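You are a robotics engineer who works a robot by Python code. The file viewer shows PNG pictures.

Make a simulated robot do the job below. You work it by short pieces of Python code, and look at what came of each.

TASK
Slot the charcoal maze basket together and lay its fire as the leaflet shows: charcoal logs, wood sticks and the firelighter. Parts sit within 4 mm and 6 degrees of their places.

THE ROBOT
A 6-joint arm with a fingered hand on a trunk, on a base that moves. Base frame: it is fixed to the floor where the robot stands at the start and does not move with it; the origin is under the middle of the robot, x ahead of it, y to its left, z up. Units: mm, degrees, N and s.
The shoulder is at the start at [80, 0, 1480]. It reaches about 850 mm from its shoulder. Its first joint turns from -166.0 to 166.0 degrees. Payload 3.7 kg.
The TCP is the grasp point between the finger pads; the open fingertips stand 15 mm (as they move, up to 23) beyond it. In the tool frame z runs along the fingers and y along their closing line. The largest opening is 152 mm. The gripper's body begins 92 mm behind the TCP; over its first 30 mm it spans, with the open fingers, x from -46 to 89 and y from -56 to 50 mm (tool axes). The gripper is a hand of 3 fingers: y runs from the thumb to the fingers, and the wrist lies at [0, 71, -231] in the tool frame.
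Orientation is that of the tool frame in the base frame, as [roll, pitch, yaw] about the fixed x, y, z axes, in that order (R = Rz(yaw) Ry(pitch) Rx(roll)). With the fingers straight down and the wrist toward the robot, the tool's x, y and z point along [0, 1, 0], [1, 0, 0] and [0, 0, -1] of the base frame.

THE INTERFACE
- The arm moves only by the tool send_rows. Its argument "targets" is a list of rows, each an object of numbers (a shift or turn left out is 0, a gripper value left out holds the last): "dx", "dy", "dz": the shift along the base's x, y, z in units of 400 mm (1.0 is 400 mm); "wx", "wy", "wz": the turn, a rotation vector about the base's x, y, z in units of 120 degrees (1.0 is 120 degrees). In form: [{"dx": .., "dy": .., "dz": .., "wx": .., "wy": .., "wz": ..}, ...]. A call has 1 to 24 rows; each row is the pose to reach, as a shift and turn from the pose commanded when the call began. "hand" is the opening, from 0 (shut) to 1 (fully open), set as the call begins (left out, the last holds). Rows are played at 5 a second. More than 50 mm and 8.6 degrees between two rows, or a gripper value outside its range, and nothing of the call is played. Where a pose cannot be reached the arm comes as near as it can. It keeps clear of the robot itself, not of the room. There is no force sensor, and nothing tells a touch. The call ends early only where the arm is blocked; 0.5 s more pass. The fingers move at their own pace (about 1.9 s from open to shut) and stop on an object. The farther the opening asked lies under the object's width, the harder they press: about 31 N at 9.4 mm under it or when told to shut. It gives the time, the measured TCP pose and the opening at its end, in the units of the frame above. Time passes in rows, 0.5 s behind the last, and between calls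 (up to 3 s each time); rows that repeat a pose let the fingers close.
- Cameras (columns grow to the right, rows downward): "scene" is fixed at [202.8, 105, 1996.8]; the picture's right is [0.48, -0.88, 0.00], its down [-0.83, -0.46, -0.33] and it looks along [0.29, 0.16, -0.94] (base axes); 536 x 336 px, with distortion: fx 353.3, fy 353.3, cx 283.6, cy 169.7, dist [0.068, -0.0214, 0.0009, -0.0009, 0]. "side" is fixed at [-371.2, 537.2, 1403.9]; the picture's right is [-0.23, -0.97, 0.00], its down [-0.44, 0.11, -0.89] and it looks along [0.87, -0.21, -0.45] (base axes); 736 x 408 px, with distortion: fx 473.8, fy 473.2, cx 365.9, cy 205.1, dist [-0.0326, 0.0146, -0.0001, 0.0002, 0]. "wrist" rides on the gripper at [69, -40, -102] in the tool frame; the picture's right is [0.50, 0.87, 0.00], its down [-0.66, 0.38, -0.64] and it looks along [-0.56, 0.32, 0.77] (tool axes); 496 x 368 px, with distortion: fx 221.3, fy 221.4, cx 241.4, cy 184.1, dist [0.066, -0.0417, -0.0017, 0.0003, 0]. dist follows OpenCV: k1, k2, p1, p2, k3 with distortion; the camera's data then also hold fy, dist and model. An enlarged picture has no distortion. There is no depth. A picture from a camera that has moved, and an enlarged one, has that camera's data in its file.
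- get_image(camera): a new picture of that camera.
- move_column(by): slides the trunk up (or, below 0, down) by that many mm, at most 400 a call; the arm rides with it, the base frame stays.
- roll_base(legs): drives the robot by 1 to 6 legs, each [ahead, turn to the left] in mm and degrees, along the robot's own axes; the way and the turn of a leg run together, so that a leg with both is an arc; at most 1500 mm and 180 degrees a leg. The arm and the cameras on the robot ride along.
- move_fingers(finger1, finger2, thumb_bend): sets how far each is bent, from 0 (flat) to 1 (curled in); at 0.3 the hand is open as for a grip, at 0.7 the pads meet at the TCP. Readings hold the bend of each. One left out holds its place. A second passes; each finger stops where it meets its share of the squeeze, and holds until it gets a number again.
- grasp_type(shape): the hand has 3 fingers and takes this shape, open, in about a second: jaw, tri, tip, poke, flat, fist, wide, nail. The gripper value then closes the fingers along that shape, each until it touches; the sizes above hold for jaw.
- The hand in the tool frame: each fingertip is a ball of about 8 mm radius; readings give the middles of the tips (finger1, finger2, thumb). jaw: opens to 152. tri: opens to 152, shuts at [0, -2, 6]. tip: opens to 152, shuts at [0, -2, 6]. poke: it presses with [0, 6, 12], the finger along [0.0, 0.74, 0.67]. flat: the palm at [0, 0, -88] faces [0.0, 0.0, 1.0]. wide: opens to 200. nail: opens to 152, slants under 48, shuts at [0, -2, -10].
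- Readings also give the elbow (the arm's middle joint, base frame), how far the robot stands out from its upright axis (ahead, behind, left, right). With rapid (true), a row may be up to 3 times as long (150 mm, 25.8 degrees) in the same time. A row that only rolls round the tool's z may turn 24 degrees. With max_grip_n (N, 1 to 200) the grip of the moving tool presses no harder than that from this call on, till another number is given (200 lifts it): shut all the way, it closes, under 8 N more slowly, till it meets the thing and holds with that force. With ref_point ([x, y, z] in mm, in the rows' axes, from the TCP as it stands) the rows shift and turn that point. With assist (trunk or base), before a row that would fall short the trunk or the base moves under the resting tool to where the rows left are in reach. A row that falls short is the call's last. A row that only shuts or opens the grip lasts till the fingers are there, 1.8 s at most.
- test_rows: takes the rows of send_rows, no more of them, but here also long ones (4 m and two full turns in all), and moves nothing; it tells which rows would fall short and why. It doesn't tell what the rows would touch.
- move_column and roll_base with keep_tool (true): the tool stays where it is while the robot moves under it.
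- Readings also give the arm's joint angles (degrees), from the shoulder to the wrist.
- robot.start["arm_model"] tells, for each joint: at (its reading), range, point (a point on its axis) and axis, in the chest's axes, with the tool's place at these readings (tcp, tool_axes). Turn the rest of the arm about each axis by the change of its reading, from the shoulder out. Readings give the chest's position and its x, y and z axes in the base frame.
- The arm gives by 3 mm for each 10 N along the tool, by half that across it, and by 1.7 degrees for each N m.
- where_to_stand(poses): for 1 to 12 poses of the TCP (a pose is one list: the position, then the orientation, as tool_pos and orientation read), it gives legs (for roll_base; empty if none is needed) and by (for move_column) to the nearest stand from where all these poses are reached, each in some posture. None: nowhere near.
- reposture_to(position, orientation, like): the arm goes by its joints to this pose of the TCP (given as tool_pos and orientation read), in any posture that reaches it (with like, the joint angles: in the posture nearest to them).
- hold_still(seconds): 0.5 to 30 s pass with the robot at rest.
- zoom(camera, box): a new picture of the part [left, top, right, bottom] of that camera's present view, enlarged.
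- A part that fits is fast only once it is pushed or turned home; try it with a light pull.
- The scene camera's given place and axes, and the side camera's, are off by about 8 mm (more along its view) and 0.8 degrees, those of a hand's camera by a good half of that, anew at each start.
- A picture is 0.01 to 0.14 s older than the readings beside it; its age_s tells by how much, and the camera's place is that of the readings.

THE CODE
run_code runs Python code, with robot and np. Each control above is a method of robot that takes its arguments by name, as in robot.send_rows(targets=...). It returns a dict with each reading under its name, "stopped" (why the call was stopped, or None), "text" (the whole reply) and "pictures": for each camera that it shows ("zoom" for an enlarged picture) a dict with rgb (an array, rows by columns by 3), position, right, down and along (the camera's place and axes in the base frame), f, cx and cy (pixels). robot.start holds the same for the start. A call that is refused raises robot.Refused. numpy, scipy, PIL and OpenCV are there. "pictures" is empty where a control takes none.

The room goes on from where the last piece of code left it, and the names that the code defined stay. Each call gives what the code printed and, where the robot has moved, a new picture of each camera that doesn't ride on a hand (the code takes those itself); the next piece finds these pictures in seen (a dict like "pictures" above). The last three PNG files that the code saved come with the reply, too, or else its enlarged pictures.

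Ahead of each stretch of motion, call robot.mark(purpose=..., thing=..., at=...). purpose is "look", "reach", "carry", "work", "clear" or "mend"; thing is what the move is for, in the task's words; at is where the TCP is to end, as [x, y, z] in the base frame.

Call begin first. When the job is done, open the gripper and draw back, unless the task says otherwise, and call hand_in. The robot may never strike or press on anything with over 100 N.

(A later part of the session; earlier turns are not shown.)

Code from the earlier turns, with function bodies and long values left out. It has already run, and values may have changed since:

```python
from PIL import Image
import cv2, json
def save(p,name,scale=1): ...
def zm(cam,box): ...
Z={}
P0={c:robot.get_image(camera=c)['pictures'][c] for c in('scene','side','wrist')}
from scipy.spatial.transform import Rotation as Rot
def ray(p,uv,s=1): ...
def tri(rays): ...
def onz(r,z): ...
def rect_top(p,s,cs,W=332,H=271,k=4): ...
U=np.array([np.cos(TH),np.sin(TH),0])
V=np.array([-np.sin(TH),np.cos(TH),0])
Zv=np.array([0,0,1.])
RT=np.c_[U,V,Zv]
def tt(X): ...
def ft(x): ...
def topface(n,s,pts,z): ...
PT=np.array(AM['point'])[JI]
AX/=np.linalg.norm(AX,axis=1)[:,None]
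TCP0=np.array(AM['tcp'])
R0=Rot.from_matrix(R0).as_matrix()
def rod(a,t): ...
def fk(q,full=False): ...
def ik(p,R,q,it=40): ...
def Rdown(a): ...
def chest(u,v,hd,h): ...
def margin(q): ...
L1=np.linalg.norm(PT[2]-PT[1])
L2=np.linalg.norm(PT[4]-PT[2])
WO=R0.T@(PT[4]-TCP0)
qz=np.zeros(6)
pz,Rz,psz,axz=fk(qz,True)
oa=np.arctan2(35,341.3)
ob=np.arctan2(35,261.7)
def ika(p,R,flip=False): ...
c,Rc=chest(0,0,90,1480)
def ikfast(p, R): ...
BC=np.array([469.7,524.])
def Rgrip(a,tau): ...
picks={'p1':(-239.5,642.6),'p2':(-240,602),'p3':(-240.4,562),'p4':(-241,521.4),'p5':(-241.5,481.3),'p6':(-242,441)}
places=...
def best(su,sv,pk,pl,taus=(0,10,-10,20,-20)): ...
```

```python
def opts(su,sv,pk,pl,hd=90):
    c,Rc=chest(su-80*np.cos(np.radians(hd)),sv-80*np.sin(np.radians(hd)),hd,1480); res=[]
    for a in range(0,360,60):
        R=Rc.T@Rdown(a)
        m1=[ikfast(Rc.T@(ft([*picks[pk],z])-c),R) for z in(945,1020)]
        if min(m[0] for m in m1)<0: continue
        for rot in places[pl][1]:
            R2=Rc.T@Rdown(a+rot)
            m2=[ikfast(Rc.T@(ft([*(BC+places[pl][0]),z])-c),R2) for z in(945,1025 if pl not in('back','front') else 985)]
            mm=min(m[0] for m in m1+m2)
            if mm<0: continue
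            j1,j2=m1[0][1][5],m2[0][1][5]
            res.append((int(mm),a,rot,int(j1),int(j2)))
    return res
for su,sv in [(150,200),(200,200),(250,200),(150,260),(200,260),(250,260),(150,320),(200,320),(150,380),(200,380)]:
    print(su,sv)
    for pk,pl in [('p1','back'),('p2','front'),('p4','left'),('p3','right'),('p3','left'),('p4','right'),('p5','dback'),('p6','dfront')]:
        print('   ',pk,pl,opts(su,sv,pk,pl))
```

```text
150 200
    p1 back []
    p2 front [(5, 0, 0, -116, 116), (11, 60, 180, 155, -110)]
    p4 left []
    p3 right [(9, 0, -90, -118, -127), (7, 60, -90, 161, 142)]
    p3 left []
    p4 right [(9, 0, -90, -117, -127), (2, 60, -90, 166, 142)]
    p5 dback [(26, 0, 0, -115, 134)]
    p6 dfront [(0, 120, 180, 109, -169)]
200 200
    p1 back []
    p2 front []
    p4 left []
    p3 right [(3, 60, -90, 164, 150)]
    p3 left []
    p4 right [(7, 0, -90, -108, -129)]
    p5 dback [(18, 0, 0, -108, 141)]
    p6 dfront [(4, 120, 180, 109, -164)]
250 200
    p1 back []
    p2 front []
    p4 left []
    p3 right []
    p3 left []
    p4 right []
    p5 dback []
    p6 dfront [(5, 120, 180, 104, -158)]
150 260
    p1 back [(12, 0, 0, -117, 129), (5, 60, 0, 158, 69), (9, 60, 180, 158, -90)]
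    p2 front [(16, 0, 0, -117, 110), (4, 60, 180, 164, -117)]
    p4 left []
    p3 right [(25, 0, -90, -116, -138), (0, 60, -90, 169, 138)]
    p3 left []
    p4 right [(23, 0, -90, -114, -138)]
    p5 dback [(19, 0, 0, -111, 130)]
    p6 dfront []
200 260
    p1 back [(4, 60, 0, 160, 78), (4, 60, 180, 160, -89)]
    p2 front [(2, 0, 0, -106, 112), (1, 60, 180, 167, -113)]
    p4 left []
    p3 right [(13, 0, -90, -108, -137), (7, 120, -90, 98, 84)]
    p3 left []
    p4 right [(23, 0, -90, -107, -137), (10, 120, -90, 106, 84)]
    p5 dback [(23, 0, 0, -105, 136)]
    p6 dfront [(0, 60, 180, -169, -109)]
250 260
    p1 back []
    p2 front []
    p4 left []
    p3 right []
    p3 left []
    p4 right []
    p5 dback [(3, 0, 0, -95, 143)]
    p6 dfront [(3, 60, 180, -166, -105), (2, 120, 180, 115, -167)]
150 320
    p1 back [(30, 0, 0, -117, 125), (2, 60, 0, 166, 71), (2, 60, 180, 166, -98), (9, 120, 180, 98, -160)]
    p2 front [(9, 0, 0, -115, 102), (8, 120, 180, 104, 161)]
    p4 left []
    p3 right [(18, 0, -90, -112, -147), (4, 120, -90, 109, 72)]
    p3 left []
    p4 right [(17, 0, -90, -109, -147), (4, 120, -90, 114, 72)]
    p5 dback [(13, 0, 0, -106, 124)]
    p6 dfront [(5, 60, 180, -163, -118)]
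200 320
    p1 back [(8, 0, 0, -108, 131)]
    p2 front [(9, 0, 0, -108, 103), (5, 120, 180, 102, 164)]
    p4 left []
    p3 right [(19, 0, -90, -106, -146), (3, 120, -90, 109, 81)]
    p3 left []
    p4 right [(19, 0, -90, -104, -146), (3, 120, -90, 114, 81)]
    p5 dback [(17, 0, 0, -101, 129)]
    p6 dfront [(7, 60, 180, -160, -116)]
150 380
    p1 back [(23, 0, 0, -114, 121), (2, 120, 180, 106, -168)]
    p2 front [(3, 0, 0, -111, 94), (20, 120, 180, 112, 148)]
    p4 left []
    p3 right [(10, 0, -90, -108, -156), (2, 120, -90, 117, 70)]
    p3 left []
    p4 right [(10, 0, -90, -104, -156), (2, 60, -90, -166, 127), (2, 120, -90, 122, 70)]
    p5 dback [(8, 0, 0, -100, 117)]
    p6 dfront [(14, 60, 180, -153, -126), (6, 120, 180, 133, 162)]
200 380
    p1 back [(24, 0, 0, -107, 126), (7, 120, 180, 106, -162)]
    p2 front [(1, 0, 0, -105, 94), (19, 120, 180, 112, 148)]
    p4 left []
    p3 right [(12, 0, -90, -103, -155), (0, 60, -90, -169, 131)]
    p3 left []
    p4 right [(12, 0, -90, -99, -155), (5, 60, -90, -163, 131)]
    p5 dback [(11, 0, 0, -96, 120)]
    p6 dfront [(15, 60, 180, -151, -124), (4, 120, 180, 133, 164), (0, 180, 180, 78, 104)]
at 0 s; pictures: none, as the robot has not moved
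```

```python
def Rg(a,tau,plate_ang=0):
    # fingers down at tool angle a, then leaned by tau about the plate's normal
    n=-np.sin(np.radians(plate_ang))*U+np.cos(np.radians(plate_ang))*V
    return rod(n,np.radians(tau))@Rdown(a)
def opts(s1,s2,pk,pl,As=(60,),taus=(0,10,-10,20,-20)):
    c1,Rc=chest(s1[0],s1[1]-80,90,1480);c2,_=chest(s2[0],s2[1]-80,90,1480); res=[]
    for a in As:
      for tau in taus:
        R=Rc.T@Rg(a,tau)
        m1=[ikfast(Rc.T@(ft([*picks[pk],z])-c1),R) for z in(945,1020)]
        if min(m[0] for m in m1)<0: continue
        for rot in places[pl][1]:
            R2=Rc.T@Rg(a+rot,tau,rot)
            m2=[ikfast(Rc.T@(ft([*(BC+places[pl][0]),z])-c2),R2) for z in(945,1025 if pl not in('back','front') else 985)]
            mm=min(m[0] for m in m1+m2)
            if mm<0: continue
            j1,j2=m1[0][1][5],m2[0][1][5]
            if np.sign(m1[1][1][5])!=np.sign(j1) or np.sign(m2[1][1][5])!=np.sign(j2): continue
            d=j2-j1
            # net world turn if J7 goes straight from j1 to j2
            az1=-m1[0][1][0];az2=-m2[0][1][0]
            turn=(az2-az1)-d
            if abs(turn)>240: continue
            res.append((int(mm),a,tau,rot,int(j1),int(j2)))
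    return sorted(res,key=lambda r:-min(r[0],10)+abs(r[2])*.15)[:2]
JOB=[('p1','back'),('p2','front'),('p3','left'),('p4','right'),('p4','left'),('p3','right'),('p5','dback'),('p6','dfront')]
for s in [(100,200),(150,200),(100,250),(150,250),(200,250),(150,300)]:
    print(s)
    for pk,pl in JOB: print('   ',pk,pl,opts(s,s,pk,pl),'|',opts(s,s,pk,pl,As=(0,120,180,300)))
```

```text
(100, 200)
    p1 back [] | []
    p2 front [(14, 60, 0, 180, 152, -112), (18, 60, 10, 180, 145, -105)] | []
    p3 left [] | []
    p4 right [] | [(6, 0, 20, -90, -122, -138)]
    p4 left [] | []
    p3 right [] | [(6, 0, 20, -90, -126, -138)]
    p5 dback [(2, 60, 0, 0, 167, 70), (1, 60, -10, 0, 170, 74)] | [(0, 300, 20, 0, -68, -163)]
    p6 dfront [(4, 60, 20, 180, 159, -87)] | [(2, 120, 20, 180, 91, -161), (0, 0, 20, 180, -112, -36)]
(150, 200)
    p1 back [] | []
    p2 front [(11, 60, 0, 180, 155, -110), (15, 60, 10, 180, 148, -102)] | []
    p3 left [] | []
    p4 right [(9, 60, 20, -90, 152, 123), (5, 60, 10, -90, 161, 134)] | [(9, 0, 0, -90, -117, -127), (22, 0, 10, -90, -117, -132)]
    p4 left [] | []
    p3 right [(10, 60, 10, -90, 155, 134), (7, 60, 0, -90, 161, 142)] | [(9, 0, 0, -90, -118, -127), (22, 0, 10, -90, -119, -132)]
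    p5 dback [(0, 60, 10, 0, 167, 74)] | [(3, 300, 20, 0, -63, -158)]
    p6 dfront [] | [(6, 120, 20, 180, 93, -155), (2, 120, 10, 180, 102, -164)]
(100, 250)
    p1 back [(9, 60, 20, 180, 136, -71), (9, 60, -20, 0, 162, 70)] | [(12, 120, 10, 180, 80, -149), (9, 300, 10, 0, -70, -161)]
    p2 front [(9, 60, 0, 180, 158, -119), (12, 60, 10, 180, 152, -111)] | [(1, 0, 20, 180, -125, -54)]
    p3 left [] | []
    p4 right [(3, 60, 10, -90, 163, 120), (1, 60, 0, -90, 168, 128)] | [(13, 0, 10, -90, -118, -141), (19, 0, 20, -90, -116, -147)]
    p4 left [] | []
    p3 right [(4, 60, 10, -90, 157, 120), (1, 60, 0, -90, 163, 128)] | [(13, 0, 10, -90, -122, -141), (19, 0, 20, -90, -121, -147)]
    p5 dback [] | []
    p6 dfront [] | []
(150, 250)
    p1 back [(10, 60, 0, 180, 156, -88), (13, 60, 10, 180, 149, -82)] | [(7, 300, 20, 0, -66, -161), (0, 120, 20, 180, 66, -136)]
    p2 front [(13, 60, 20, 180, 146, -96), (8, 60, 10, 180, 156, -108)] | []
    p3 left [] | []
    p4 right [(3, 60, 20, -90, 160, 122)] | [(24, 0, 0, -90, -114, -137), (26, 0, 10, -90, -113, -140)]
    p4 left [] | []
    p3 right [(8, 60, 20, -90, 153, 122), (4, 60, 10, -90, 162, 132)] | [(27, 0, 0, -90, -116, -137), (26, 0, 10, -90, -116, -140)]
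    p5 dback [] | []
    p6 dfront [] | []
(200, 250)
    p1 back [(11, 60, 10, 180, 150, -81), (16, 60, 20, 180, 138, -73)] | []
    p2 front [(10, 60, 20, 180, 149, -91), (5, 60, 10, 180, 159, -103)] | [(3, 120, 20, 180, 73, -159)]
    p3 left [] | []
    p4 right [] | [(21, 0, 0, -90, -107, -136), (11, 120, 0, -90, 104, 84)]
    p4 left [] | []
    p3 right [(4, 60, 20, -90, 157, 129), (0, 60, 10, -90, 166, 138)] | [(11, 0, 0, -90, -108, -136), (28, 0, 10, -90, -109, -138)]
    p5 dback [] | [(1, 300, 20, 0, -54, -157)]
    p6 dfront [] | [(5, 120, 20, 180, 99, -156), (3, 180, 20, 180, 51, 114)]
(150, 300)
    p1 back [(12, 60, 20, 180, 148, -81), (7, 60, 10, 180, 158, -89)] | [(11, 120, 0, 180, 94, -158), (15, 120, 10, 180, 88, -152)]
    p2 front [(7, 60, 20, 180, 155, -101), (2, 60, 10, 180, 164, -114)] | [(4, 120, 0, 180, 101, 165), (4, 120, 10, 180, 94, 166)]
    p3 left [] | []
    p4 right [] | [(19, 0, 0, -90, -111, -144), (20, 0, 10, -90, -108, -148)]
    p4 left [] | []
    p3 right [(1, 60, 20, -90, 162, 119)] | [(20, 0, 0, -90, -114, -144), (20, 0, 10, -90, -112, -148)]
    p5 dback [] | []
    p6 dfront [(2, 60, 0, 180, -166, -116), (3, 60, 10, 180, -166, -108)] | []
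at 0 s; pictures: none, as the robot has not moved
```

```python
z=zm('side',[380,150,735,407])
for p in[(655,728),(692,752),(716,738),(735,690)]: print('right leg foot',tt(onz(ray(z,p,2),0)))
z=zm('scene',[60,170,300,336]); save(z,'a.png',2.5); Z['tmp']=z
for p in[(85,185),(87,260),(89,335)]: print('wall foot',tt(onz(ray(P0['scene'],p),0)))
```

```text
right leg foot [671.6 448.8   0. ]
right leg foot [662.1 398.8   0. ]
right leg foot [698.7 382.9   0. ]
right leg foot [785.3 390.3   0. ]
wall foot [-927.7 1068.5    0. ]
wall foot [-933.1  637.6    0. ]
wall foot [-934.  265.    0.]
at 0 s; pictures: a.png
```

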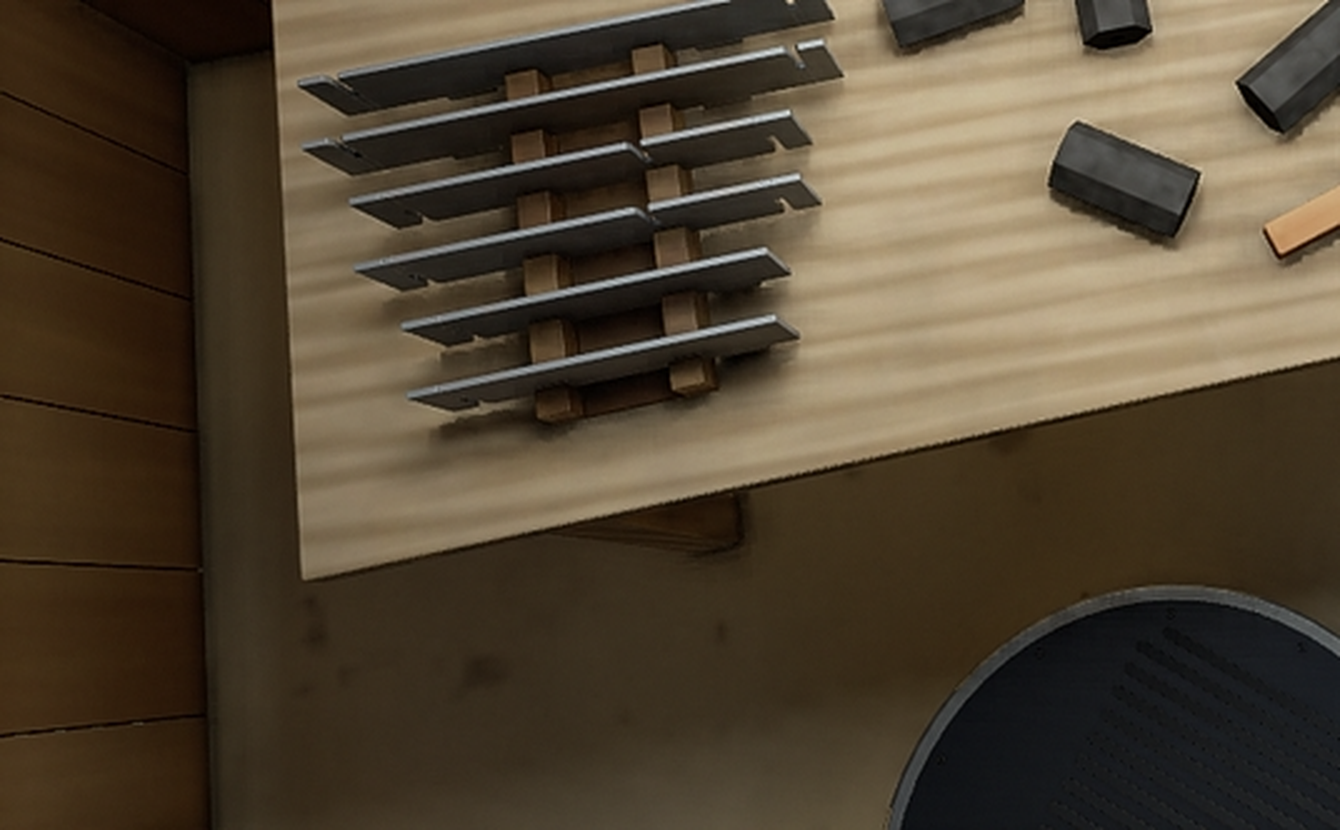

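```python
print('left leg',tt(onz(ray(Z['tmp'],(742,543),2.5),0)))
LAST=dict(robot.start)
def upd(r):
    global LAST
    LAST=r
    if r.get('stopped'): print('STOPPED:',r['stopped'])
    return r
def cur(r=None):
    r=r or LAST
    return np.array(r['tool_pos'],float),Rot.from_euler('xyz',r['orientation'],degrees=True).as_matrix()
def chestpose(r=None):
    r=r or LAST
    return np.array(r['chest position'],float),Rot.from_matrix(np.array(r['chest axes']).T).as_matrix()
def basepose():
    c,Rc=chestpose(); x=tt(Rc[:,0]); ct=tt(c); return ct[0],ct[1],np.degrees(np.arctan2(x[1],x[0]))
def toolang(R):
    x=tt(R[:,0]); return np.degrees(np.arctan2(x[1],x[0]))
def show(r=None):
    r=r or LAST; p,R=cur(r)
    print('t',r['time'],'tcp',np.round(tt(p),1),'a %.2f'%toolang(R),'lean',np.round(np.degrees(tt(R[:,2])[:2]),2).tolist(),'w',r['width'],'q',r['joint angles'],'base',np.round(basepose(),1),'h',r['chest position'][2])
    print('   tips',r['fingertips'],'bend',r['bend'])
def rdist(A,B): return np.degrees(np.linalg.norm(Rot.from_matrix(B@A.T).as_rotvec()))
def slerp(A,B,t): return Rot.from_rotvec(t*Rot.from_matrix(B@A.T).as_rotvec()).as_matrix()@A
def resample(dense,vmax=46,wmax=7.8,v0=14,v1=8,acc=14,vfun=None):
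    # dense: list of (p,R); returns rows with eased speed
    P=np.array([d[0] for d in dense]); Rs=Rot.from_matrix(np.array([d[1] for d in dense]))
    ds=np.linalg.norm(np.diff(P,axis=0),axis=1); dw=np.degrees((Rs[1:]*Rs[:-1].inv()).magnitude())
    dl=np.maximum(np.maximum(ds,dw*vmax/wmax),1e-6); s=np.r_[0,np.cumsum(dl)]; sm=(s[1:]+s[:-1])/2
    v=np.minimum(vmax,np.minimum(np.sqrt(v0**2+2*acc*sm),np.sqrt(v1**2+2*acc*(s[-1]-sm))))
    if vfun is not None: v=np.minimum(v,[vfun((P[i]+P[i+1])/2) for i in range(len(dl))])
    t=np.r_[0,np.cumsum(dl/v)]; n=max(1,int(np.ceil(t[-1]-1e-6))); out=[]
    for k in range(1,n+1):
        x=np.interp(t[-1]*k/n,t,np.arange(len(t))); i=min(int(x),len(t)-2); f=x-i
        out.append((P[i]*(1-f)+P[i+1]*f,slerp(dense[i][1],dense[i+1][1],f)))
    return out
def polyline(wps,blend=40,n=30):
    # wps: list of (p,R); corners rounded
    def lerp(a,b,t): return a[0]*(1-t)+b[0]*t,slerp(a[1],b[1],t)
    bl=blend if hasattr(blend,'__len__') else [blend]*len(wps)
    out=[wps[0]];prev=wps[0]
    for i in range(1,len(wps)):
        if i==len(wps)-1:
            out+=[lerp(prev,wps[i],t) for t in np.linspace(0,1,n)[1:]];break
        la=np.linalg.norm(wps[i][0]-wps[i-1][0])+1e-6;lb=np.linalg.norm(wps[i+1][0]-wps[i][0])+1e-6
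        A=lerp(wps[i],wps[i-1],min(.5,bl[i-1]/la));B=lerp(wps[i],wps[i+1],min(.5,bl[i-1]/lb))
        out+=[lerp(prev,A,t) for t in np.linspace(0,1,n)[1:]]
        out+=[lerp(lerp(A,wps[i],t),lerp(wps[i],B,t),t) for t in np.linspace(0,1,12)[1:]];prev=B
    return out
def torows(poses,p0,R0_):
    rows=[]
    for p,R in poses:
        d=(p-p0)/400; w=np.degrees(Rot.from_matrix(R@R0_.T).as_rotvec())/120
        rows.append(dict(dx=float(d[0]),dy=float(d[1]),dz=float(d[2]),wx=float(w[0]),wy=float(w[1]),wz=float(w[2])))
    return rows
def check(poses,ch=None,verbose=False):
    c,Rc=ch or chestpose(); ms=[];qs=[]
    for p,R in poses:
        m,q=ikfast(Rc.T@(p-c),Rc.T@R); ms.append(m);qs.append(q)
        if verbose: print(np.round(tt(p)),round(toolang(R)),round(m,1),q)
    jump=max([np.abs(qs[i+1]-qs[i]).max() for i in range(len(qs)-1) if qs[i] is not None and qs[i+1] is not None]+[0])
    return round(min(ms),1),round(jump,1)
def play(poses,hand=None,start=None,**kw):
    p0,R0_=start or cur()
    nch=int(np.ceil(len(poses)/24)); per=int(np.ceil(len(poses)/nch))
    for i in range(0,len(poses),per):
        ch=poses[i:i+per]; a=dict(targets=torows(ch,p0,R0_),**kw)
        if hand is not None and i==0: a['hand']=float(hand)
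        r=upd(robot.send_rows(**a))
        if r.get('stopped'): return r
        p0,R0_=ch[-1]
    return r
def mark(purpose,thing,at): robot.mark(purpose=purpose,thing=thing,at=[float(x) for x in at])
def polar_path(pA,RA_,pB,RB_,turn,ch=None,dmid=None,zmid=None,tilt=0,n=80):
    # swing round the shoulder; hand turns by 'turn' degrees about z; outward lean 'tilt' peaks where the wrist points away
    c,Rc=ch or chestpose(); sh=c+Rc@np.array([80,0,0.])
    a=Rc.T@(pA-sh);b=Rc.T@(pB-sh); azA=np.arctan2(a[1],a[0]);azB=np.arctan2(b[1],b[0]);dA=np.hypot(*a[:2]);dB=np.hypot(*b[:2])
    res=Rot.from_matrix(RB_@(rod(Zv,np.radians(turn))@RA_).T).as_rotvec(); out=[]
    for t in np.linspace(0,1,n):
        bump=np.sin(np.pi*t); az=azA+(azB-azA)*t; d=dA+(dB-dA)*t; z=a[2]+(b[2]-a[2])*t
        if dmid: d+=(dmid-(dA+dB)/2)*bump
        if zmid: z+=(zmid-(pA[2]+pB[2])/2)*bump
        e=Rc@np.array([np.cos(az),np.sin(az),0])
        R=Rot.from_rotvec(res*t).as_matrix()@rod(Zv,np.radians(turn*t))@RA_
        R=rod(np.cross(e,Zv),np.radians(tilt*bump))@R
        out.append((sh+e*d+Zv*z,R))
    return out
ch1=chest(260,185,-12,1480); c0,Rc0=chestpose(); p,R=cur()
pA=ch1[0]+ch1[1]@Rc0.T@(p-c0);RA=ch1[1]@Rc0.T@R; print(tt(pA),toolang(RA))
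path=resample(polar_path(pA,RA,ft([470,605,1040]),Rdown(60),60-toolang(RA),ch=ch1,dmid=520,tilt=24),vmax=49,v0=25,v1=15)
print(len(path),check(path,ch1,True))
```

```text
left leg [-382.8  408.6    0. ]
[ 367.4 -312.9 1027.4] 77.899999998
[ 400. -313. 1028.] 77 -0.3 [  63.2   39.3   62.9  -39.3 -115.3  -75.3]
[ 445. -310. 1028.] 77 -1.8 [  58.3   39.4   62.9  -37.7 -116.8  -68.9]
[ 493. -301. 1029.] 76 -3.4 [  53.1   39.5   63.1  -35.5 -118.4  -62.1]
[ 540. -288. 1029.] 75 -4.7 [  47.9   39.5   63.4  -32.9 -119.7  -55.3]
[ 585. -270. 1029.] 74 -5.9 [  42.9   39.5   63.9  -29.9 -120.9  -48.6]
[ 628. -247. 1030.] 74 -6.9 [  38.1   39.3   64.5  -26.6 -121.9  -41.9]
[ 669. -220. 1030.] 73 -7.7 [  33.2   39.1   65.2  -23.  -122.7  -35.3]
[ 706. -189. 1031.] 72 -8.2 [  28.5   38.8   66.   -19.1 -123.2  -28.8]
[ 740. -154. 1031.] 71 -8.7 [  23.8   38.5   66.9  -15.1 -123.7  -22.3]
[ 771. -116. 1032.] 71 -8.9 [  19.2   38.1   67.8  -10.9 -123.9  -16. ]
[ 797.  -75. 1032.] 71 -9.0 [  14.7   37.7   68.6   -6.7 -124.    -9.7]
[ 818.  -31. 1032.] 70 -8.9 [  10.1   37.3   69.5   -2.4 -123.9   -3.4]
[ 835.   14. 1033.] 70 -8.7 [   5.6   36.9   70.4    1.9 -123.7    2.7]
[ 848.   61. 1033.] 70 -8.3 [   1.1   36.5   71.2    6.2 -123.3    8.8]
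[ 855.  110. 1034.] 70 -7.9 [  -3.4   36.    72.    10.5 -122.9   15. ]
[ 857.  158. 1034.] 70 -7.3 [  -8.    35.6   72.7   14.6 -122.3   21.1]
[ 854.  207. 1035.] 70 -6.6 [ -12.5   35.1   73.5   18.7 -121.6   27.2]
[ 846.  255. 1035.] 69 -5.9 [ -17.2   34.6   74.3   22.5 -120.9   33.4]
[ 832.  302. 1035.] 69 -5.0 [ -21.8   34.1   75.    26.2 -120.    39.7]
[ 814.  347. 1036.] 68 -3.9 [ -26.6   33.6   75.8   29.7 -118.9   46. ]
[ 791.  390. 1036.] 67 -2.8 [ -31.4   33.1   76.7   32.8 -117.8   52.5]
[ 764.  431. 1037.] 66 -1.6 [ -36.4   32.5   77.6   35.6 -116.6   59.1]
[ 732.  468. 1037.] 65 -0.2 [ -41.5   31.9   78.5   38.1 -115.2   65.7]
[ 697.  501. 1038.] 64 1.3 [ -46.7   31.4   79.5   40.1 -113.7   72.5]
[ 658.  531. 1038.] 63 2.8 [ -52.    30.7   80.7   41.6 -112.2   79.4]
[ 617.  556. 1039.] 62 4.5 [ -57.5   30.1   81.9   42.6 -110.5   86.3]
[ 573.  577. 1039.] 61 6.1 [ -63.2   29.5   83.1   43.  -108.9   93.4]
[ 528.  592. 1039.] 61 7.6 [ -68.9   28.9   84.4   42.8 -107.4  100.3]
[ 493.  601. 1040.] 60 8.7 [ -73.4   28.4   85.3   42.2 -106.3  105.7]
[ 470.  605. 1040.] 60 9.4 [ -76.3   28.1   85.9   41.7 -105.6  109.1]
30 (np.float64(-9.0), np.float64(7.1))
at 0 s; pictures: none, as the robot has not moved
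```

```python
def jpath(pA,RA_,pB,RB_,ch=None,bump=None,n=80):
    c,Rc=ch or chestpose()
    qa=ika(Rc.T@(pA-c),Rc.T@RA_);qb=ika(Rc.T@(pB-c),Rc.T@RB_)
    ea=pA-(c+Rc@fk(qa)[0]);eb=pB-(c+Rc@fk(qb)[0]);out=[]
    for t in np.linspace(0,1,n):
        q=qa+(qb-qa)*t
        if bump is not None: q=q+np.array(bump)*np.sin(np.pi*t)
        p,R=fk(q); out.append((c+Rc@p+ea*(1-t)+eb*t,Rc@R))
    out[0]=(pA,RA_);out[-1]=(pB,RB_)
    return out
def line_arc(u,v,hd):
    u0,v0,h0=basepose(); cd=np.radians((h0+hd)/2); th=np.radians(hd-h0)
    L,c=np.linalg.solve([[np.cos(np.radians(h0)),np.cos(cd)],[np.sin(np.radians(h0)),np.sin(cd)]],[u-u0,v-v0])
    return [[float(L),0.],[float(c*(th/2)/np.sin(th/2)),float(hd-h0)]]
legs=line_arc(200,192,-8); print(legs)
mark('look','base plate',ft([440,580,1040]))
r=upd(robot.roll_base(legs=legs)); print(r['text']); show()
p,R=cur()
path=resample(jpath(p,R,ft([440,580,1040]),Rdown(48),bump=[0,6,-14,0,3,0]),vmax=66,wmax=10,v0=22,v1=14,acc=20)
print(len(path),check(path,verbose=True))
print(robot.test_rows(targets=torows(path,p,R))['text'])
```

```text
[[236.85018784720168, 0.0], [45.4219977439916, -56.25]]
time: 4.3
tool_pos: [-5.4, -444.5, 1026.9]
orientation: [-180.0, 0.0, 31.9]
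width: 152.0
shape: jaw
bend: [0.3, 0.3, 0.3]
fingertips: [[72.4, 41.6, 6.5], [-73.1, 41.8, 6.4], [0.4, -84.1, 5.0]]
joint angles: [66.8, 39.3, 0.0, 62.6, -40.2, -114.0, -79.7]
elbow: [182.1, -290.8, 1236.1]
trunk travel left (down, up): [-840.0, 0.0]
robot x, y, heading: [275.6, -18.0, -58.0]
stands out: [335.0, 268.0, 304.0, 551.0]
chest position: [276.9, -22.6, 1479.7]
chest axes: [[0.5287, -0.8488, 0.0], [0.8488, 0.5287, 0.0003], [-0.0002, -0.0001, 1.0]]
t 4.3 tcp [ 328.  -300.  1026.9] a 80.15 lean [-0.0, 0.0] w 152.0 q [66.8, 39.3, 0.0, 62.6, -40.2, -114.0, -79.7] base [201.2 191.5  -9.8] h 1479.7
   tips [[72.4, 41.6, 6.5], [-73.1, 41.8, 6.4], [0.4, -84.1, 5.0]] bend [0.3, 0.3, 0.3]
[ 359. -304. 1024.] 80 1.0 [  63.6   38.8   63.3  -38.5 -114.   -75.5]
[ 409. -305. 1021.] 80 1.7 [  58.8   38.9   62.9  -35.7 -113.3  -68.6]
[ 472. -299. 1018.] 80 2.6 [  52.7   39.    62.4  -32.1 -112.4  -59.8]
[ 534. -284. 1017.] 79 3.4 [  46.6   39.1   62.   -28.4 -111.6  -50.9]
[ 593. -261. 1016.] 77 4.2 [  40.4   39.1   61.7  -24.7 -110.8  -41.9]
[ 649. -230. 1016.] 75 5.1 [  34.2   39.1   61.5  -21.  -109.9  -33. ]
[ 699. -191. 1017.] 73 5.8 [  28.    38.9   61.6  -17.3 -109.2  -24. ]
[ 743. -145. 1018.] 71 6.5 [  21.7   38.7   61.9  -13.5 -108.5  -14.9]
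[ 781.  -93. 1019.] 69 7.2 [  15.4   38.4   62.4   -9.8 -107.8   -5.8]
[ 809.  -36. 1019.] 67 7.8 [   9.1   37.9   63.3   -6.  -107.2    3.4]
[ 830.   24. 1020.] 64 8.3 [   2.8   37.3   64.4   -2.2 -106.7   12.5]
[ 841.   87. 1020.] 62 8.8 [  -3.5   36.6   65.8    1.5 -106.2   21.6]
[ 842.  151. 1020.] 60 9.2 [  -9.7   35.7   67.5    5.3 -105.8   30.7]
[ 834.  214. 1020.] 58 9.5 [ -15.9   34.8   69.5    9.  -105.5   39.6]
[ 818.  276. 1020.] 56 9.8 [ -22.1   33.7   71.7   12.6 -105.2   48.5]
[ 792.  334. 1020.] 54 10.0 [ -28.1   32.6   74.1   16.2 -105.    57.3]
[ 759.  389. 1020.] 52 10.2 [ -34.1   31.4   76.7   19.8 -104.8   65.9]
[ 719.  438. 1021.] 51 10.3 [ -40.    30.1   79.5   23.3 -104.7   74.5]
[ 672.  481. 1022.] 49 10.4 [ -45.8   28.7   82.4   26.8 -104.6   83. ]
[ 620.  518. 1025.] 48 10.5 [ -51.6   27.3   85.4   30.3 -104.5   91.3]
[ 563.  547. 1028.] 47 10.6 [ -57.4   25.9   88.5   33.7 -104.4   99.7]
[ 506.  567. 1033.] 47 10.6 [ -62.8   24.5   91.5   36.9 -104.4  107.5]
[ 465.  576. 1037.] 48 10.6 [ -66.6   23.6   93.6   39.2 -104.4  113.1]
[ 440.  580. 1040.] 48 10.6 [ -68.9   23.    94.8   40.6 -104.4  116.4]
24 (np.float64(1.0), np.float64(9.1))
every row is in reach
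fingertips at the last pose, as now bent (base frame): [[798.0, 15.0, 1034.0], [652.0, 15.0, 1034.0], [726.0, 141.0, 1034.0]]
at 4 s; pictures: scene, side
```

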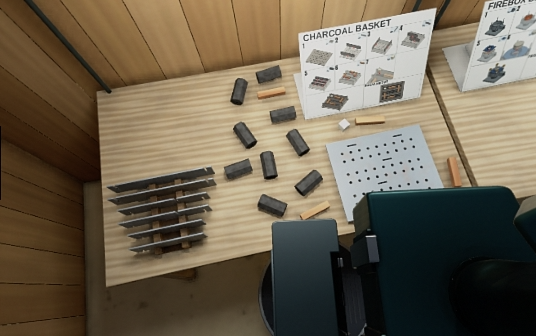

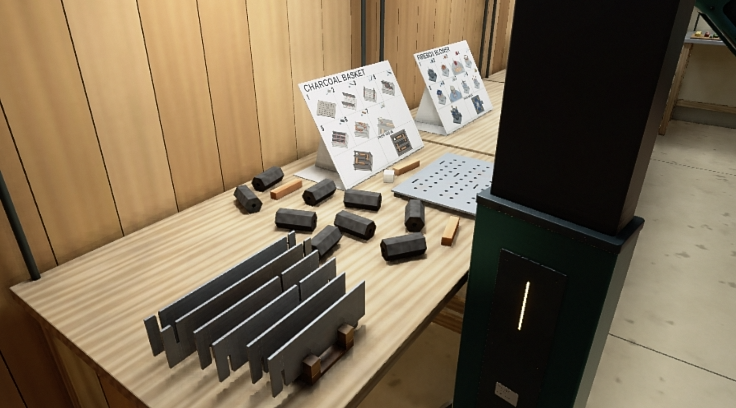

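```python
r=play(path,hand=28/152,rapid=True); show()
VIEWS=[]
def snap(tag,boxes=()):
    g=robot.get_image(camera='wrist'); w=g['pictures']['wrist']; d=dict(tag=tag,full=w,r=LAST,z=[zm('wrist',b) for b in boxes]); VIEWS.append(d); return d
w=snap('look0'); save(w['full'],'a.png',2)
print({a:b for a,b in w['full'].items() if a!='rgb'})
```

```text
t 9.6 tcp [ 441.3  579.5 1040.3] a 47.95 lean [0.07, -0.07] w 28.8 q [-68.7, 22.7, 0.0, 95.6, 40.7, -104.9, 116.6] base [201.4 192.   -9.8] h 1479.7
   tips [[18.4, 10.7, 4.9], [-19.1, 10.6, 6.0], [-0.1, -21.4, 6.1]] bend [0.63, 0.63, 0.63]
{'position': array([ 796.2,   97.5, 1143.1]), 'right': array([ 0.5, -0.9,  0. ]), 'down': array([-0.7, -0.4,  0.6]), 'along': array([-0.6, -0.3, -0.8]), 'f': 221.3, 'cx': 241.4, 'cy': 184.1, 'fy': 221.4, 'dist': array([ 0.1, -0. , -0. ,  0. ,  0. ]), 'model': 'radial', 'age_s': 0.049}
at 10 s; pictures: scene, side, a.png
```

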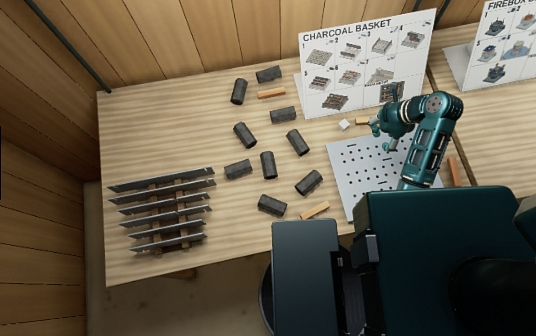

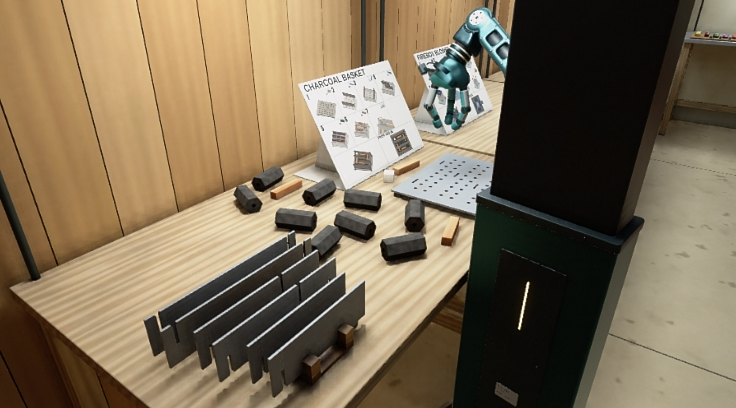

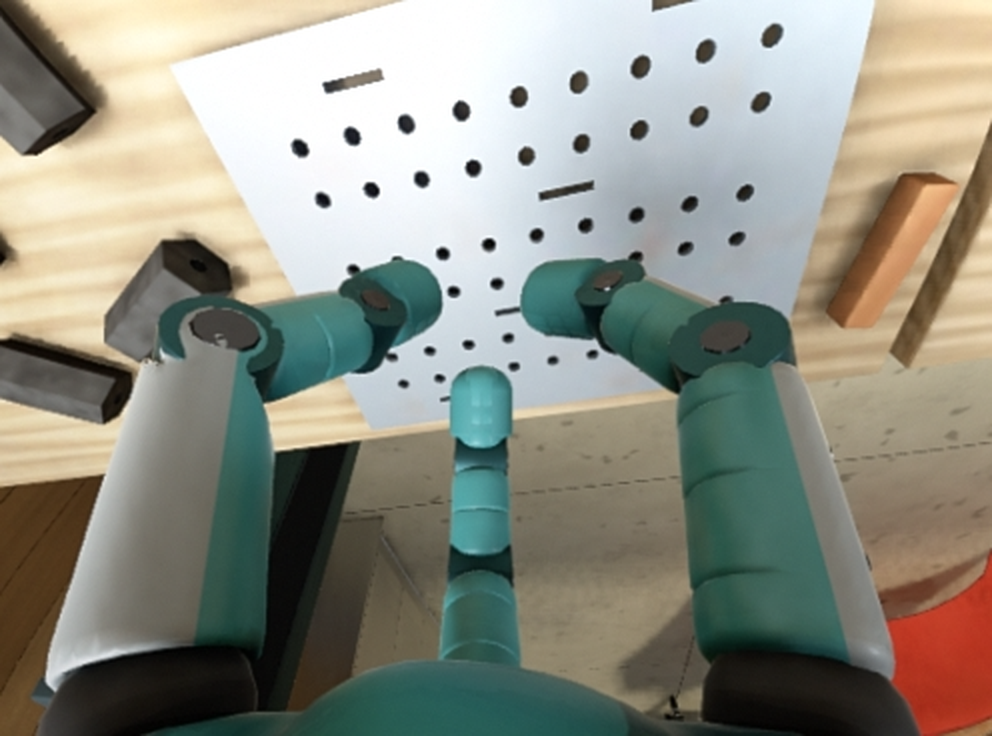

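```python
Z['hand_d']=zm('side',[395,50,505,140]); save(Z['hand_d'],'a.png',2)
Z['hand_s']=zm('scene',[355,85,445,160]); save(Z['hand_s'],'b.png',2.5)
w['z']=[zm('wrist',b) for b in([80,0,260,135],[240,0,440,148],[150,100,390,230])]
save(w['z'][1],'c.png',2)
print(w['z'][1]['rgb'].shape,w['z'][1]['f'])
```

```text
(369, 496, 3) 555.1
at 10 s; pictures: a.png, b.png, c.png
```

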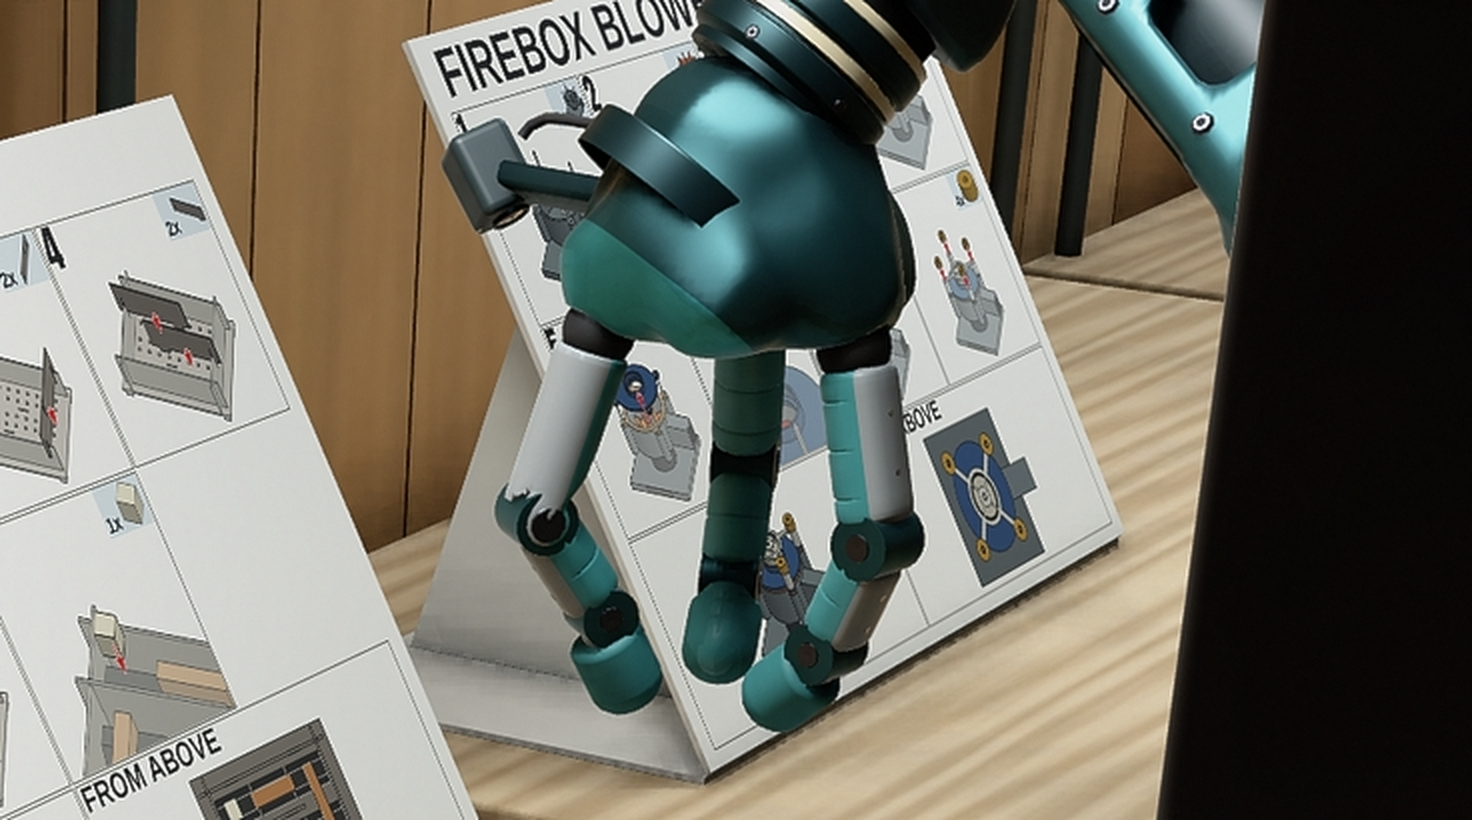

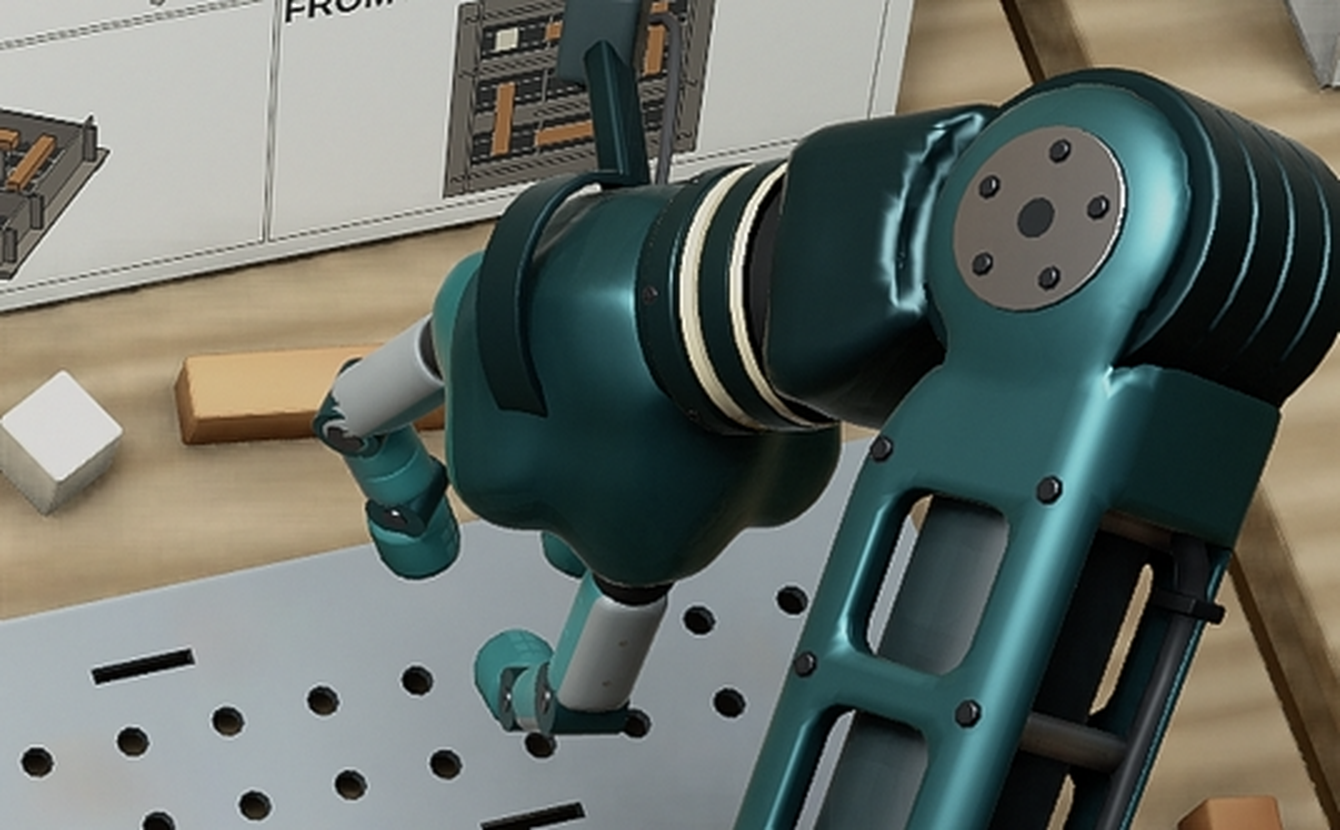

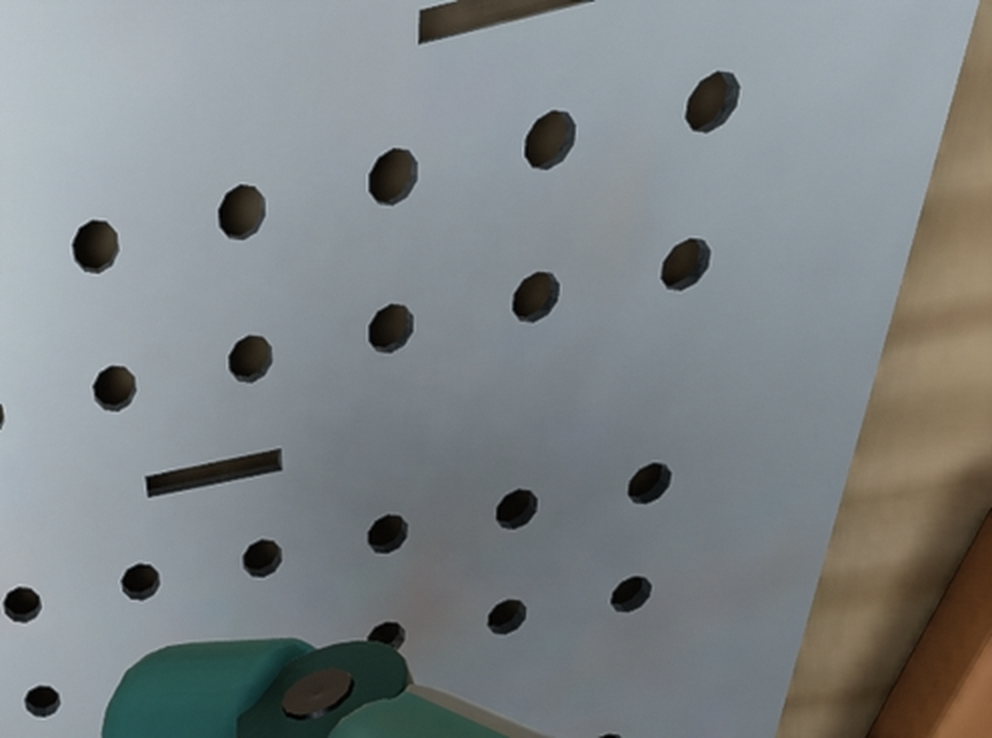

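```python
np.set_printoptions(precision=2)
def camR(p): return np.c_[p['right'],p['down'],p['along']]
for pic,r in((P0['wrist'],robot.start),(w['full'],w['r'])):
    p,R=cur(r); print(R.T@(pic['position']-p), np.round((R.T@camR(pic)).T,4).tolist())
from scipy import ndimage as ndi
def proj(p,X):
    X=np.atleast_2d(X); c=(X-p['position'])@camR(p); x=c[:,0]/c[:,2]; y=c[:,1]/c[:,2]
    if 'dist' in p:
        k1,k2,p1,p2,k3=p['dist']; r2=x*x+y*y; s=1+k1*r2+k2*r2*r2+k3*r2**3
        x,y=x*s+2*p1*x*y+p2*(r2+2*x*x),y*s+p1*(r2+2*y*y)+2*p2*x*y
    return np.c_[p['f']*x+p['cx'],p.get('fy',p['f'])*y+p['cy']]
def ortho(p,c,z,W,H,k=4,ang=0):
    xs=(np.arange(int(W*k))-W*k/2+.5)/k; ys=-(np.arange(int(H*k))-H*k/2+.5)/k; X,Y=np.meshgrid(xs,ys)
    ca,sa=np.cos(np.radians(ang)),np.sin(np.radians(ang))
    P=np.c_[c[0]+ca*X.ravel()-sa*Y.ravel(),c[1]+sa*X.ravel()+ca*Y.ravel(),np.full(X.size,z)]@RT.T
    uv=proj(p,P).astype('f4').reshape(*X.shape,2)
    return cv2.remap(p['rgb'],uv[...,0],uv[...,1],cv2.INTER_CUBIC)
def blobs(p,amin=15,amax=3000):
    g=p['rgb'].astype(float).mean(2); bg=ndi.median_filter(g,45); m=(g<.62*bg)&(bg>105)
    lab,n=ndi.label(m); out=[]
    for i,sl in enumerate(ndi.find_objects(lab),1):
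        mk=lab==i; a=mk.sum()
        if a<amin or a>amax or sl[0].start<2 or sl[1].start<2 or sl[0].stop>g.shape[0]-2 or sl[1].stop>g.shape[1]-2: continue
        d=ndi.binary_dilation(mk,iterations=2); wt=np.clip((.85*bg-g)/(.4*bg),0,1)*d
        cy,cx=ndi.center_of_mass(wt); out.append((cx,cy,wt.sum()))
    return np.array(out)
B=blobs(Z['base_s']); Pb=np.array([tt(onz(ray(Z['base_s'],b[:2]),884))[:2]-BC for b in B])
o=np.lexsort((Pb[:,0],np.round(Pb[:,1]/9)))
for i in o: print(Pb[i],round(B[i,2]),end=' | ')
Image.fromarray(ortho(Z['base_s'],BC,884,350,290)).save('a.png')
```

```text
[  69.33  -41.24 -103.27] [[0.5019, 0.8649, 0.0015], [-0.6619, 0.3852, -0.643], [-0.5567, 0.3217, 0.7659]]
[  69.79  -40.99 -102.87] [[0.5005, 0.8657, 0.0006], [-0.6616, 0.383, -0.6446], [-0.5582, 0.3223, 0.7645]]
[  -7.86 -142.32] 2384 | [ -81.12 -113.2 ] 127 | [  80.46 -113.4 ] 124 | [-168.74  -93.34] 47 | [-121.53  -89.86] 56 | [-91.29 -89.87] 57 | [-60.98 -90.04] 55 | [-30.62 -89.94] 56 | [ -0.43 -90.03] 55 | [ 30.09 -89.88] 54 | [ 60.3  -90.01] 55 | [ 90.69 -90.12] 54 | [121.01 -90.19] 54 | [-121.49  -61.47] 54 | [-91.13 -61.49] 55 | [-61.01 -61.71] 54 | [-30.43 -61.54] 54 | [ -0.21 -61.54] 54 | [ 30.18 -61.68] 53 | [ 60.47 -61.72] 53 | [ 90.8  -61.54] 52 | [121.22 -61.79] 54 | [206.06 -64.6 ] 588 | [-169.1   -41.08] 35 | [-20.31 -38.35] 119 | [-279.07  -28.47] 50 | [-168.5   -17.13] 45 | [-121.38  -15.1 ] 53 | [-91.05 -14.96] 53 | [-60.67 -15.  ] 52 | [-30.44 -15.11] 52 | [  0.02 -14.93] 52 | [ 30.19 -15.11] 51 | [ 60.74 -14.99] 51 | [ 90.99 -15.19] 51 | [121.36 -15.07] 51 | [-121.33   13.35] 53 | [-90.98  13.45] 52 | [-60.59  13.37] 50 | [-30.24  13.31] 50 | [ 0.06 13.39] 48 | [30.4  13.34] 50 | [60.77 13.23] 51 | [91.17 13.29] 50 | [121.51  13.17] 50 | [-213.47   15.78] 152 | [20.47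 36.6 ] 112 | [-226.69   47.23] 165 | [-168.15   43.86] 25 | [-121.12   59.98] 50 | [-90.71  60.07] 50 | [-60.47  59.88] 51 | [-30.12  59.99] 47 | [ 0.38 59.97] 51 | [30.6  59.94] 48 | [61.01 59.86] 46 | [91.27 59.95] 49 | [121.68  59.74] 48 | [-168.29   78.86] 28 | [-121.01   88.4 ] 48 | [-90.74  88.31] 48 | [-60.29  88.41] 48 | [-29.97  88.38] 47 | [ 0.34 88.26] 47 | [30.71 88.33] 47 | [61.09 88.24] 48 | [91.41 88.3 ] 45 | [121.87  88.21] 45 | [-168.5   110.08] 35 | [-80.53 111.73] 106 | [ 81.37 111.59] 102 | [-80.07 174.33] 73 | [  2.82 177.52] 662 | [-196.26  240.25] 44 | [-169.42  239.78] 38 | [-143.55  239.66] 19 |
at 10 s; pictures: a.png
```

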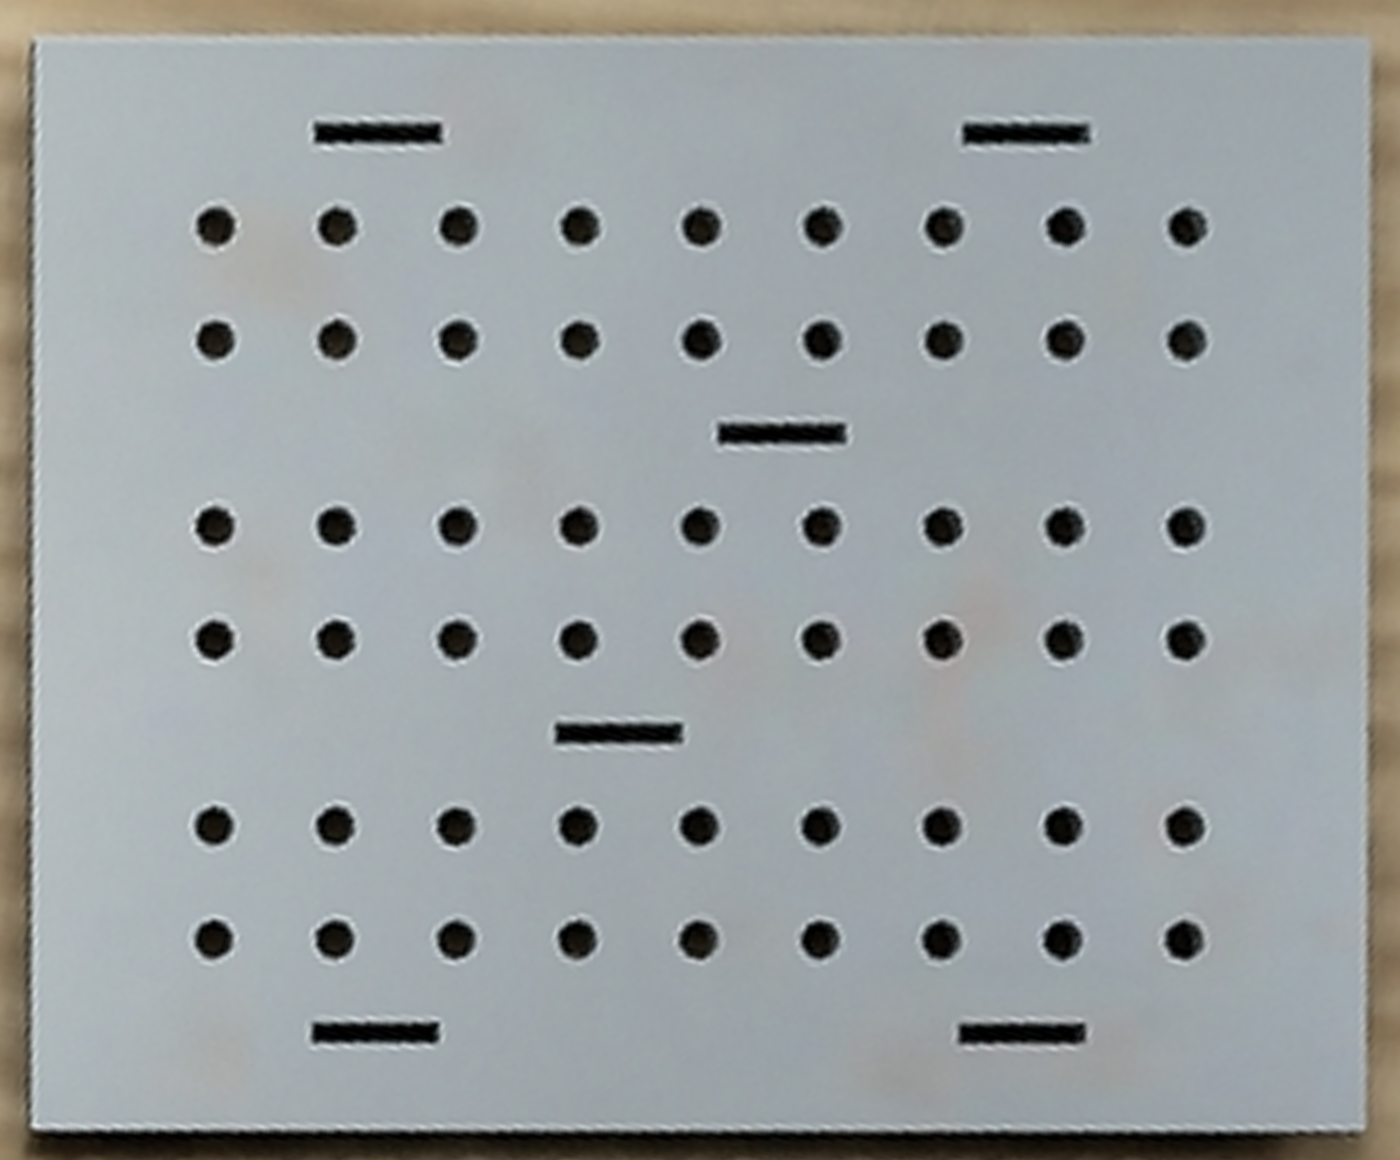

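```python
CAL=dict(scene=np.zeros(6),side=np.zeros(6),wrist=np.zeros(6))
def which(p):
    if np.linalg.norm(p['position']-P0['scene']['position'])<1: return 'scene'
    if np.linalg.norm(p['position']-P0['side']['position'])<1: return 'side'
    return 'wrist'
def ortho_R(p):
    u_,s_,vt=np.linalg.svd(camR(p)); return u_@vt
def cc(p,cal=None,extra=None):
    if p.get('cal'): return p
    d=(cal or CAL)[which(p)]; Rc=ortho_R(p); pos=p['position']+Rc@d[:3]; Rn=Rc@Rot.from_rotvec(np.radians(d[3:])).as_matrix()
    if extra is not None: pos=pos+extra[:3]; Rn=Rot.from_rotvec(np.radians(extra[3:])).as_matrix()@Rn
    q=dict(p); q.update(position=pos,right=Rn[:,0],down=Rn[:,1],along=Rn[:,2],cal=True); return q
HI=[(i,j,s) for i in range(-4,5) for j in(-1,0,1) for s in(-1,1)]
def holes_local(g): return np.array([[i*g[0],j*g[1]+s*g[2],0] for i,j,s in HI])
def base2w(bp,L):
    return ft(bp[:3])+np.atleast_2d(L)@(RT@rod(Zv,np.radians(bp[3]))).T
def match_holes(p,bp,g,tol=6):
    B=blobs(p); q=cc(p); out=[]
    if len(B)==0: return out
    Hl=holes_local(g); Rb=RT@rod(Zv,np.radians(bp[3]))
    L=np.array([Rb.T@(onz(ray(q,b[:2]),bp[2])-ft(bp[:3])) for b in B])
    off=np.zeros(3)
    for it in range(3):
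        D=np.linalg.norm((L-off)[:,None]-Hl[None],axis=2); k=D.argmin(1); ok=D.min(1)<(13 if it<2 else tol)
        if ok.sum()==0: return out
        off=np.median(L[ok]-Hl[k[ok]],axis=0)
    for b,kk,o in zip(B,k,ok):
        if not o: continue
        c=Hl[kk]; e=proj(q,base2w(bp,c+np.array([[0,0,0],[1,0,0],[0,1,0]]))); ar=abs(np.linalg.det(e[1:]-e[0]))*np.pi*4.5**2
        if .7<b[2]/ar<1.3: out.append((kk,b[:2]))
    return out,off
bp=np.array([BC[0],BC[1]-.8,884,-.15]); G=np.array([30.34,75,14.2])
HOBS=[]
for n,p in [('s',Z['base_s']),('d',Z['base_d']),('w0',w['z'][0]),('w1',w['z'][1]),('w2',w['z'][2])]:
    m,off=match_holes(p,bp,G); print(n,len(m),off); HOBS.append((p,m,0 if n[0]=='w' else None))
```

```text
s 54 [ 0.05 -0.04  0.  ]
d 54 [0.58 2.89 0.  ]
w0 10 [-1.74  2.69  0.  ]
w1 20 [-5.46  2.96  0.  ]
w2 27 [-3.19  5.09  0.  ]
at 10 s; pictures: none, as the robot has not moved
```

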